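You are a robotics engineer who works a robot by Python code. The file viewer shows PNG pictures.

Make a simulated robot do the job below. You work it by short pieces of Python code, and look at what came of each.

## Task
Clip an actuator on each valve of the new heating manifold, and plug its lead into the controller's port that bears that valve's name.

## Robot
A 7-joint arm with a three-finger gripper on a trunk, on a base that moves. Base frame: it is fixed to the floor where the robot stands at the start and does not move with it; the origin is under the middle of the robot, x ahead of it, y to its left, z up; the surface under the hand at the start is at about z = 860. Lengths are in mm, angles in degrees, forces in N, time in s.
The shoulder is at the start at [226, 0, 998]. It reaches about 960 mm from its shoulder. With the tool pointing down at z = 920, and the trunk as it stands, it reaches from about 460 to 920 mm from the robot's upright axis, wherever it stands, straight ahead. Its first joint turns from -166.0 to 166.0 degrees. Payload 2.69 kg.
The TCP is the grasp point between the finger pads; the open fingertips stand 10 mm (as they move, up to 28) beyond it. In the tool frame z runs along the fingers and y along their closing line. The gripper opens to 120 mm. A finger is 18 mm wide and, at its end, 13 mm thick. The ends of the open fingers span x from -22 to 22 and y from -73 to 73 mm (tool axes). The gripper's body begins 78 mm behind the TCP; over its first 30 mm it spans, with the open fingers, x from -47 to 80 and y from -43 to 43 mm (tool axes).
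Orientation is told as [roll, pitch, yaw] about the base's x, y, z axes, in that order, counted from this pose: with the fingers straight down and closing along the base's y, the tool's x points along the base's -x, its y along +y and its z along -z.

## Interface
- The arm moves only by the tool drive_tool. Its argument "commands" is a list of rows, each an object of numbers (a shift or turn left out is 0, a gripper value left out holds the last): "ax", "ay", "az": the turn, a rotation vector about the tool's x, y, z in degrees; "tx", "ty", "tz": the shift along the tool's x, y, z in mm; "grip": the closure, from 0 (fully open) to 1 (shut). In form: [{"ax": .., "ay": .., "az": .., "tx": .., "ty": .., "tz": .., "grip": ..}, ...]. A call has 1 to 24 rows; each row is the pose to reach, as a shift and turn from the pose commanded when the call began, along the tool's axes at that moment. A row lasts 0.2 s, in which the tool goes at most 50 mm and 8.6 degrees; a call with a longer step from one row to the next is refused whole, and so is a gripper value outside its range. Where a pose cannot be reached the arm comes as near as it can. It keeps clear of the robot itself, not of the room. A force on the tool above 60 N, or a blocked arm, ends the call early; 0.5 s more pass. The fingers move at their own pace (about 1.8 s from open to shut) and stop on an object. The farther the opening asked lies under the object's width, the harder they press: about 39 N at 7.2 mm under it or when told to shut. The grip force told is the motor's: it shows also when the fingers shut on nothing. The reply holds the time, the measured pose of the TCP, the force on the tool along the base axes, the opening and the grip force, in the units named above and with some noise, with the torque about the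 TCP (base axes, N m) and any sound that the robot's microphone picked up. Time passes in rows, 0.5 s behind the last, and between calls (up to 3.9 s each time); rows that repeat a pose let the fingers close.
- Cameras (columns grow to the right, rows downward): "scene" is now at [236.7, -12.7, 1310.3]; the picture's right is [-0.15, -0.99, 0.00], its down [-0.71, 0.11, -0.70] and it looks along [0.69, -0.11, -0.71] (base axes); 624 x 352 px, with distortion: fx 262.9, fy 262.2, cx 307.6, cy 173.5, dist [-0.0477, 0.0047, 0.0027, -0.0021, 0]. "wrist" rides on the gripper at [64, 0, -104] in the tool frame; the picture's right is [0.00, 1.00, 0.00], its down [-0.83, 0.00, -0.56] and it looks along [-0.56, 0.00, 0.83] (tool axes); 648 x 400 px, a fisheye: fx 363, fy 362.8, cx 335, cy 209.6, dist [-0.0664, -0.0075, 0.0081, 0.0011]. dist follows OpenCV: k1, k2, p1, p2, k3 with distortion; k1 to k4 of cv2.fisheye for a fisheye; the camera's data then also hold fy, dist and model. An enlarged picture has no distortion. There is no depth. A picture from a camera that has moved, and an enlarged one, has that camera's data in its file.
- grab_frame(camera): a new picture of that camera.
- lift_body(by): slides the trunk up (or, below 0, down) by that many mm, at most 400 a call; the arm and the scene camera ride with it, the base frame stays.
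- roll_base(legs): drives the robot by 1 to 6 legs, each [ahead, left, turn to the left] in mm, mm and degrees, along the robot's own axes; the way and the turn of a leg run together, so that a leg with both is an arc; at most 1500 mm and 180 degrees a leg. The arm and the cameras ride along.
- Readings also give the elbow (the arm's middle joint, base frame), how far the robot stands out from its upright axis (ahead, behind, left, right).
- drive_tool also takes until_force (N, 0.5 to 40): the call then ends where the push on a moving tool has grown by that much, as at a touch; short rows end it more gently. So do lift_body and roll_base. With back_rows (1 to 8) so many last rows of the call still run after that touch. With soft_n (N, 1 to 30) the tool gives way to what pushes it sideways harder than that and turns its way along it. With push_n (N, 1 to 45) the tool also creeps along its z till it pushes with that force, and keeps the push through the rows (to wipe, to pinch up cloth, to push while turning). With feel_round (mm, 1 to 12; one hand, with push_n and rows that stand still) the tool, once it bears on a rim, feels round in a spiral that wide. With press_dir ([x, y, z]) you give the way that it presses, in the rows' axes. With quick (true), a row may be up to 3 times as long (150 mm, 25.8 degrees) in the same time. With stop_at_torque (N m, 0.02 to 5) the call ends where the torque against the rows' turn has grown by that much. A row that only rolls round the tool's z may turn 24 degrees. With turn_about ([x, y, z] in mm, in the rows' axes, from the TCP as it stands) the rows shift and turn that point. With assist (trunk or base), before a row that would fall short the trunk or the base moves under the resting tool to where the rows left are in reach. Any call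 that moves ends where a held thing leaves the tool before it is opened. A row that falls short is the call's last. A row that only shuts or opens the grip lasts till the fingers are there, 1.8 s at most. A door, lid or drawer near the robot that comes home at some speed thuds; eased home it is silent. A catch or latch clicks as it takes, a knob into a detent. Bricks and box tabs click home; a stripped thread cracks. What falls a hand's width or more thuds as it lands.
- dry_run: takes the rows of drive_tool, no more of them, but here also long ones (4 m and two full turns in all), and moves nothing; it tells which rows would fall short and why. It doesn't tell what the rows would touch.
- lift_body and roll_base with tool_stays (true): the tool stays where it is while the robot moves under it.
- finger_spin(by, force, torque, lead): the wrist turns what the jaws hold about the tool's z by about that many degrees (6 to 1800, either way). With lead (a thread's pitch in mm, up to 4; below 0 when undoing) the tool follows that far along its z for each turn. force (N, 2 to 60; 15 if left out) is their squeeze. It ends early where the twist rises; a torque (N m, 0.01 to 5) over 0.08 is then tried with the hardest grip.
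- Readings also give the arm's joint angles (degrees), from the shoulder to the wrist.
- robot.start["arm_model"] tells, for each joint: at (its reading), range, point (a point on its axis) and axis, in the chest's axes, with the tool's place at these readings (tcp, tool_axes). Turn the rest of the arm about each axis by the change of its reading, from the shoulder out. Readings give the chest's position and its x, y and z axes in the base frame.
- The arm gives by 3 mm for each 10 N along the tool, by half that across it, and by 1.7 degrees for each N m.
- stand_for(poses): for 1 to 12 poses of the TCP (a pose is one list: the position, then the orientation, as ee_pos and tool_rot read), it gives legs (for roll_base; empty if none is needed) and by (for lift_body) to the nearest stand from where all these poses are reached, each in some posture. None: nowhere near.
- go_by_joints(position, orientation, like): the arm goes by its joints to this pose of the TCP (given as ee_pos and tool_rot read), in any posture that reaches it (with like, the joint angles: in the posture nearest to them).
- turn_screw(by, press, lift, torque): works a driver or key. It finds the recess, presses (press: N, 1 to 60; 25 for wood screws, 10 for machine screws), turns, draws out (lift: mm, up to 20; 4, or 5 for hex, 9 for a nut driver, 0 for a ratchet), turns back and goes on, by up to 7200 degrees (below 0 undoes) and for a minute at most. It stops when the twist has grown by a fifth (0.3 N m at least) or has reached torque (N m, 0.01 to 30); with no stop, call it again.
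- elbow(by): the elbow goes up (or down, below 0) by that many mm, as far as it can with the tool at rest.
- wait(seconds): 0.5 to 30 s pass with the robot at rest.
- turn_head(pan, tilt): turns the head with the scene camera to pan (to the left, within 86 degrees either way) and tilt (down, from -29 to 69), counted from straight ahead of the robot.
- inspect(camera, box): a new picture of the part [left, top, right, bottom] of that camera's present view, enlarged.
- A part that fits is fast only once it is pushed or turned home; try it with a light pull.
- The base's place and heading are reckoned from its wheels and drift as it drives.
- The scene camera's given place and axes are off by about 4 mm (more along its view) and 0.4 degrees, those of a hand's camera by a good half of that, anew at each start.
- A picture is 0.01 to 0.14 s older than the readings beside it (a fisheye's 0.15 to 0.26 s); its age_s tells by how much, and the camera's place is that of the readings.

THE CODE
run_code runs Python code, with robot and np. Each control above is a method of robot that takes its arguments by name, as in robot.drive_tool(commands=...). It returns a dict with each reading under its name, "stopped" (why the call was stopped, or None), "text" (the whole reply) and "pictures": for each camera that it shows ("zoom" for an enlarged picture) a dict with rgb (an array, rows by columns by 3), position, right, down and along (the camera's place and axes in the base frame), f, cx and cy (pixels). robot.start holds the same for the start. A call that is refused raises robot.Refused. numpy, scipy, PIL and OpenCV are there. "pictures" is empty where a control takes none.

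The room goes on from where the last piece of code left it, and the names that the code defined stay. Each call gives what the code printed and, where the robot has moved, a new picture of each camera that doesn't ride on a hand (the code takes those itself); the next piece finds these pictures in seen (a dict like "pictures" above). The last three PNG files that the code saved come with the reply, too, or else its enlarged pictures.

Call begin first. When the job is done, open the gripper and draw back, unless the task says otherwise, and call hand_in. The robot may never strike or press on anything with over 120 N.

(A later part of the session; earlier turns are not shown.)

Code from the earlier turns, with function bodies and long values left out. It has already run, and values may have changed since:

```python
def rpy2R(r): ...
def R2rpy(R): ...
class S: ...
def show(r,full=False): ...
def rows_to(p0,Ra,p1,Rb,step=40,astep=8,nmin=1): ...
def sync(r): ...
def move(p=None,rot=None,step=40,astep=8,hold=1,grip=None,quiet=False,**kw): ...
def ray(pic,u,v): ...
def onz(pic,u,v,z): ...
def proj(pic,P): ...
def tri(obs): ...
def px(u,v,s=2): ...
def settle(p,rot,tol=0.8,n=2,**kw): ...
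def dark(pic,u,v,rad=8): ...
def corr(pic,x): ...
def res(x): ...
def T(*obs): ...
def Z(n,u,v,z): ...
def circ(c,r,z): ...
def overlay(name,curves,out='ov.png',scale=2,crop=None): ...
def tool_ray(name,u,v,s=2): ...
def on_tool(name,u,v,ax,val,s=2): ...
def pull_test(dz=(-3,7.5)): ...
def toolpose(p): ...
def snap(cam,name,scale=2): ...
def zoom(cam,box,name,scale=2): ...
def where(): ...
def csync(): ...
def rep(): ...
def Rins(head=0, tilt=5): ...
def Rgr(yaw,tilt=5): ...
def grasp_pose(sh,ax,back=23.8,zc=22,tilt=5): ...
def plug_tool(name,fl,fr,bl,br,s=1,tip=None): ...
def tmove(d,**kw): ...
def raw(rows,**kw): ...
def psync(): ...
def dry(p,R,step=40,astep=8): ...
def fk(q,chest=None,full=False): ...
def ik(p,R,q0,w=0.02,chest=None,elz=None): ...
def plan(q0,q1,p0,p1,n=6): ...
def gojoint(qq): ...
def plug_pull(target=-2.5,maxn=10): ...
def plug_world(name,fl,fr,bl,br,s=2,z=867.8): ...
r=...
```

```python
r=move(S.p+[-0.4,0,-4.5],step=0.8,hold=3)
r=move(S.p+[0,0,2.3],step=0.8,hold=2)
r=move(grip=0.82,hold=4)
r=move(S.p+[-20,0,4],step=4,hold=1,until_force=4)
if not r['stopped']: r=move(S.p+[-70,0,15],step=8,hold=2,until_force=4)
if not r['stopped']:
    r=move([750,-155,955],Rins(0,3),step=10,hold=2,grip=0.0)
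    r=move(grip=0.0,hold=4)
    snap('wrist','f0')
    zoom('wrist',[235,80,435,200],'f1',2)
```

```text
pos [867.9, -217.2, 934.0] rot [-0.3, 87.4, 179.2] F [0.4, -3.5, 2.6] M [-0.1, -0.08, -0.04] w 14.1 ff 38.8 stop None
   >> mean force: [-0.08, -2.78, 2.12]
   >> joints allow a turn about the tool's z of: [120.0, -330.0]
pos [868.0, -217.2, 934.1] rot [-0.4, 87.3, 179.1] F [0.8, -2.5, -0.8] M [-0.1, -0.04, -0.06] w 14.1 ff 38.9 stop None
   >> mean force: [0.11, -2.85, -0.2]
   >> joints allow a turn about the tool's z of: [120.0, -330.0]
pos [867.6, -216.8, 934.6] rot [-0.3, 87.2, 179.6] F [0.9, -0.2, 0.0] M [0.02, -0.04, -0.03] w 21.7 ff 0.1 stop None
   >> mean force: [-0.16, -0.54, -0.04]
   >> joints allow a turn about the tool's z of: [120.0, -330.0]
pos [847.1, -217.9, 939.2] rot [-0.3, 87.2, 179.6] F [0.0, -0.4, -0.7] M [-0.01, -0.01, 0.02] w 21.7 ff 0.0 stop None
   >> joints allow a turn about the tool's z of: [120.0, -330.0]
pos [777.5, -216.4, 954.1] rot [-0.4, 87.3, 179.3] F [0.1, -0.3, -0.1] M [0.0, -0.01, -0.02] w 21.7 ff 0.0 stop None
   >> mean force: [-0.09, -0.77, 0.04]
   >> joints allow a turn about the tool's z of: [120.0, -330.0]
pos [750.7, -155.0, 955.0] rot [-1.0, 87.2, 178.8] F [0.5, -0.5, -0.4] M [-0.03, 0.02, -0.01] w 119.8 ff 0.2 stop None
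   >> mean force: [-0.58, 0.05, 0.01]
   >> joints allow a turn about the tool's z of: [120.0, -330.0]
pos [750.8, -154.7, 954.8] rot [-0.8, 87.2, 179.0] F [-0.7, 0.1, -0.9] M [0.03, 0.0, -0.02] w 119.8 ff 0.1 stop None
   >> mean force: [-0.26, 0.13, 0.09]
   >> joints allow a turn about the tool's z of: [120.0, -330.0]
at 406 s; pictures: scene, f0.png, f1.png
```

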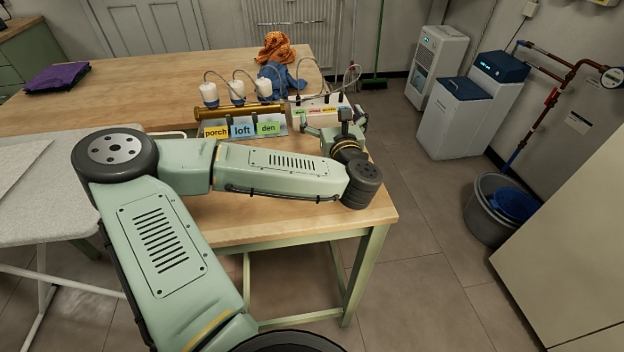

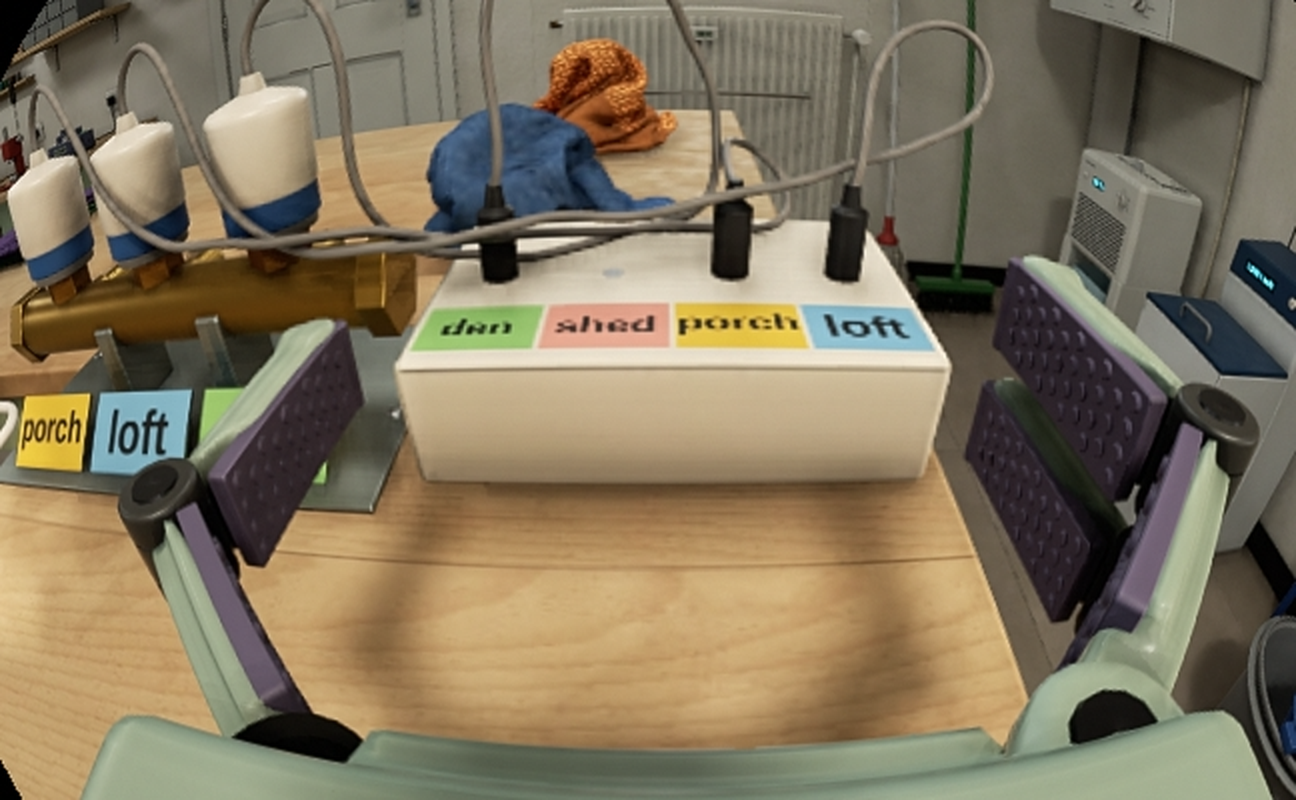

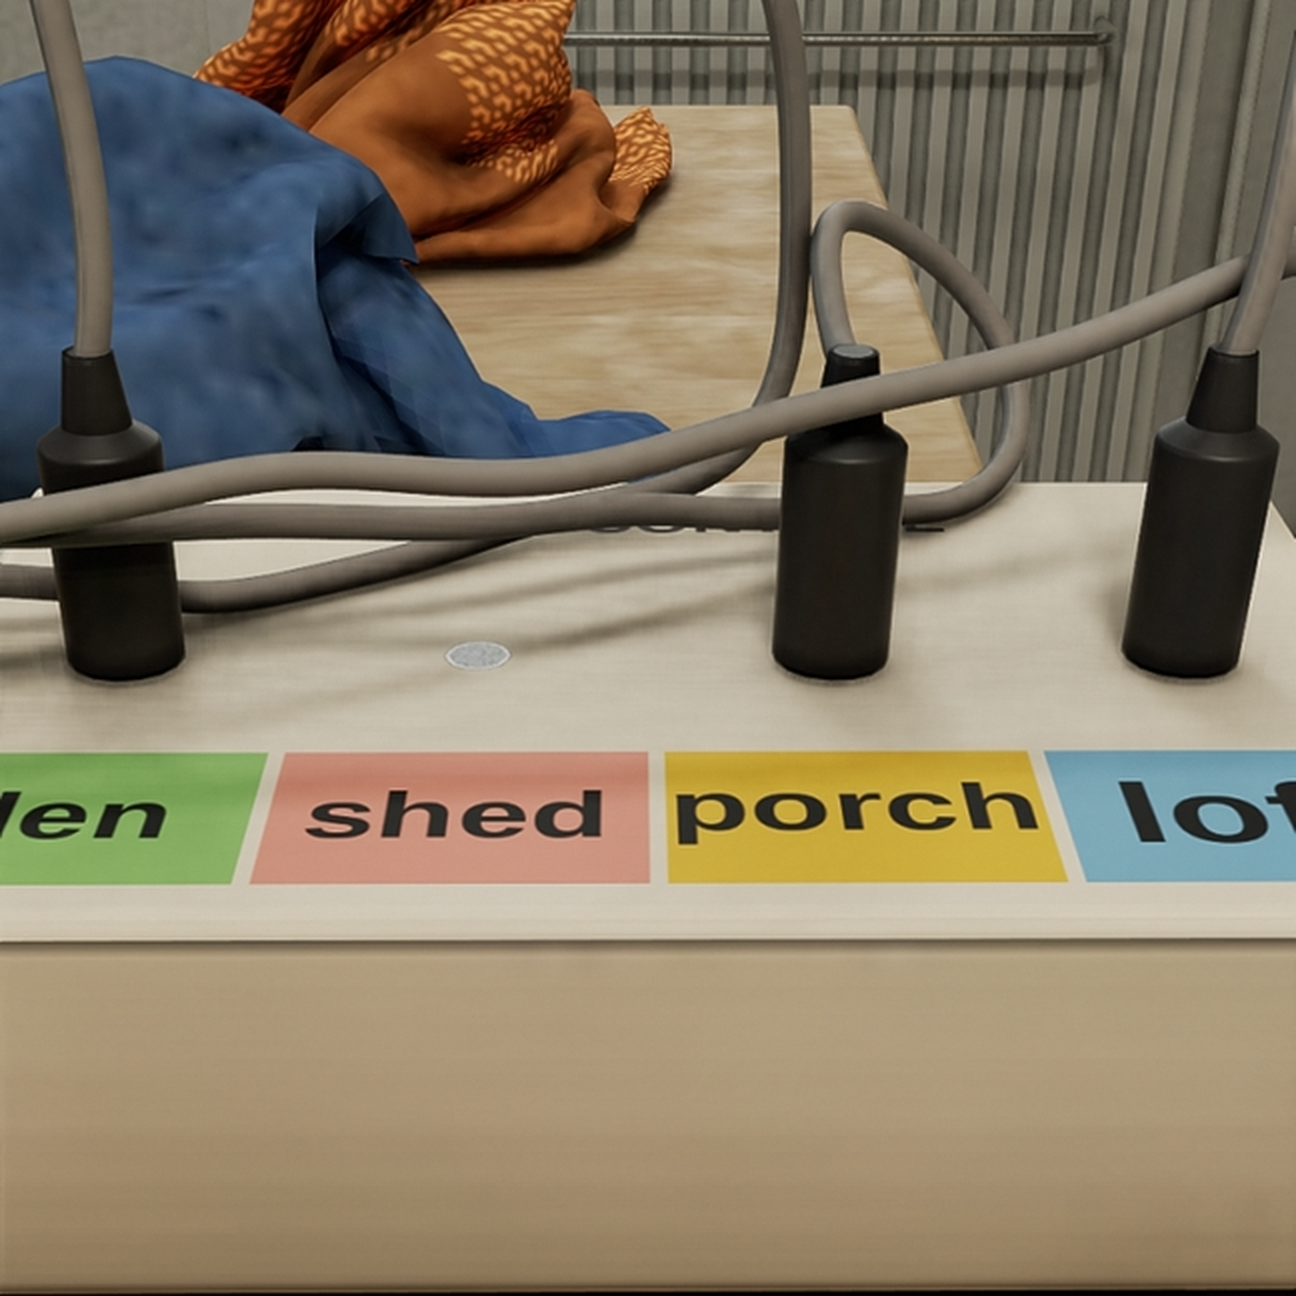

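```python
r=move([730,-170,1000],Rins(0,3),step=12,hold=1)
r=robot.roll_base(legs=[[-120,0,0]]); S.last=r; sync(r); show(r)
r=robot.wait(seconds=5); show(r)
zoom('scene',[195,35,355,135],'f2')
zoom('wrist',[150,70,450,260],'f3',2)
```

```text
pos [729.3, -169.7, 998.4] rot [-0.7, 87.1, 179.1] F [-0.2, -0.3, -0.2] M [-0.04, 0.0, -0.01] w 119.8 ff 0.1 stop None
   >> joints allow a turn about the tool's z of: [110.0, -340.0]
pos [610.3, -169.4, 1000.0] rot [-0.8, 87.2, 179.1] F [-0.2, -0.3, -0.6] M [0.02, 0.01, 0.01] w 119.8 ff 0.0 stop None
pos [609.8, -169.4, 999.8] rot [-0.8, 87.2, 179.1] F [-0.5, -0.3, 0.1] M [0.0, 0.02, -0.01] w 119.8 ff 0.1 stop None
   >> mean force: [0.05, 0.0, 0.03]
at 414 s; pictures: scene, f2.png, f3.png
```

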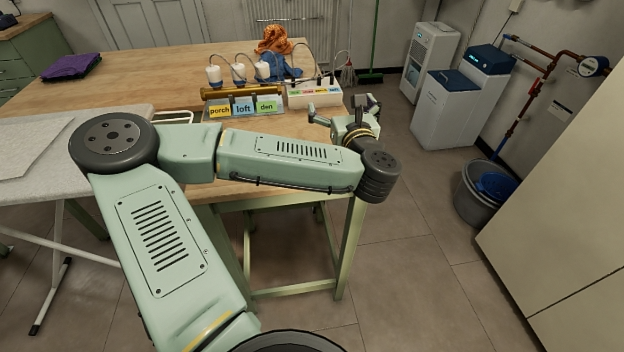

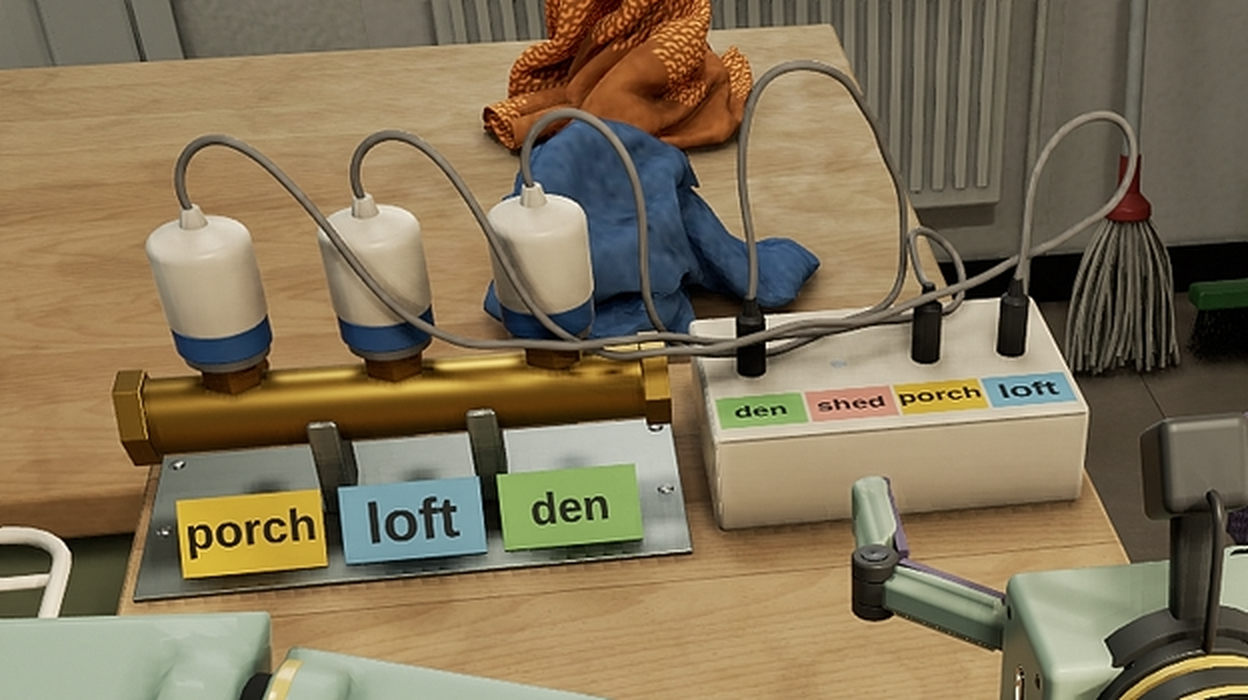

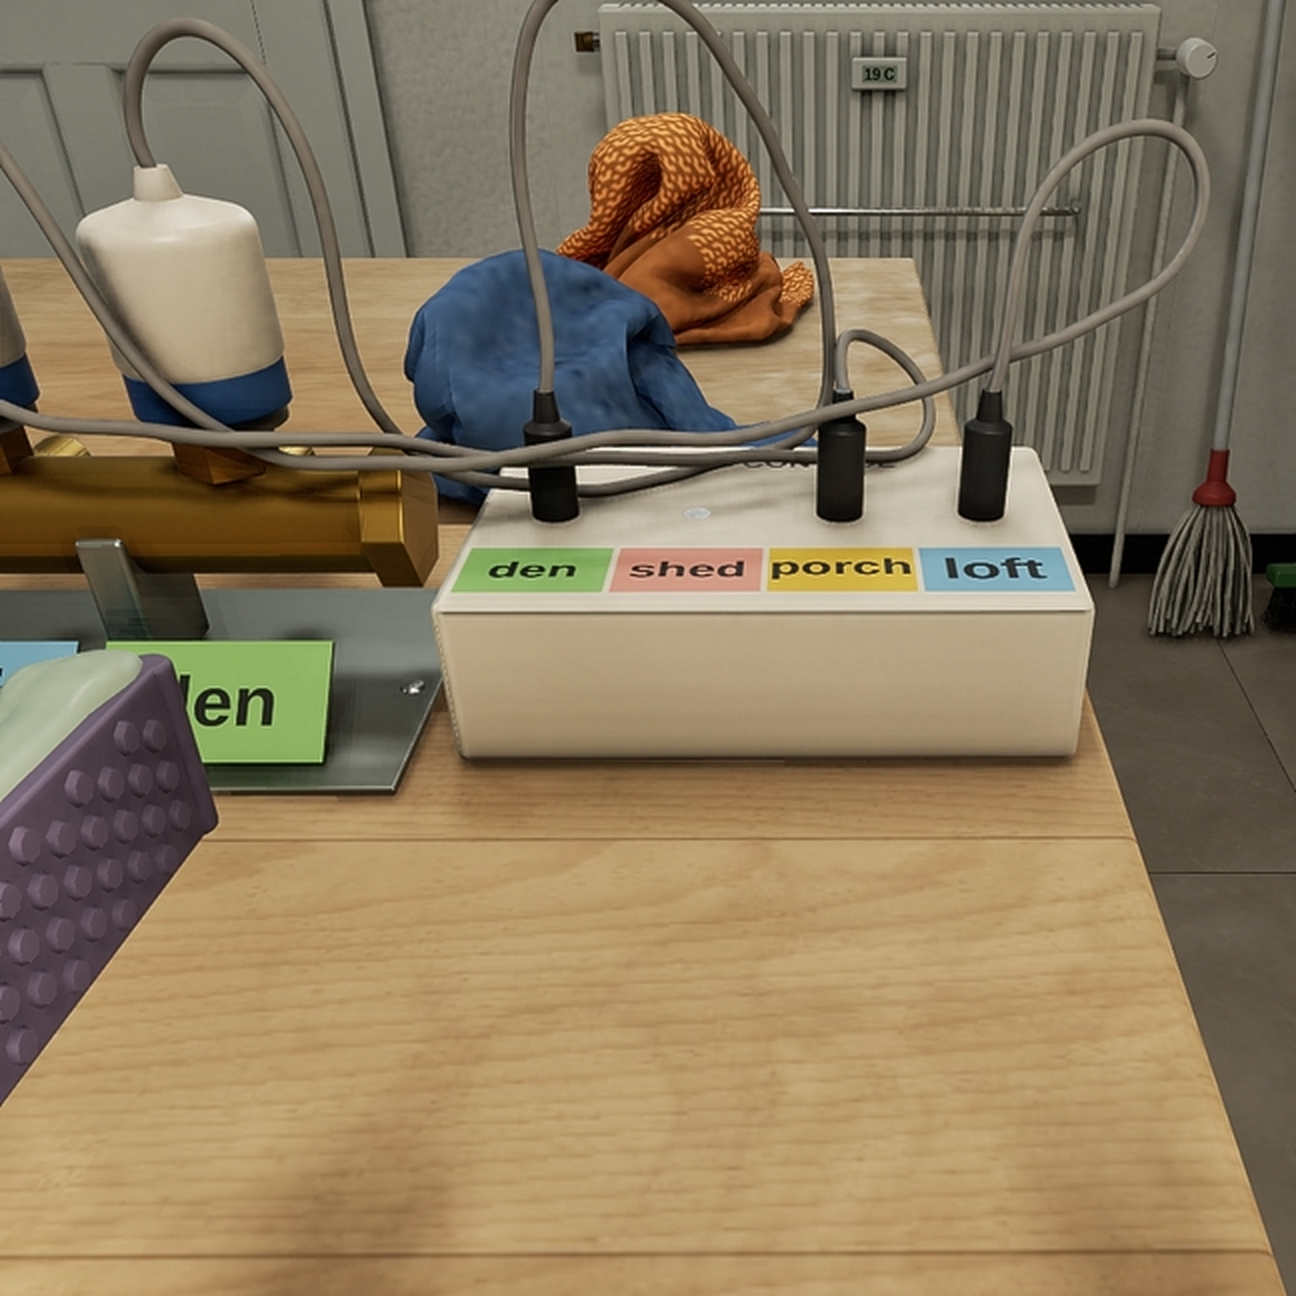

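Request:
hand_in()

```text
Handed in.
```

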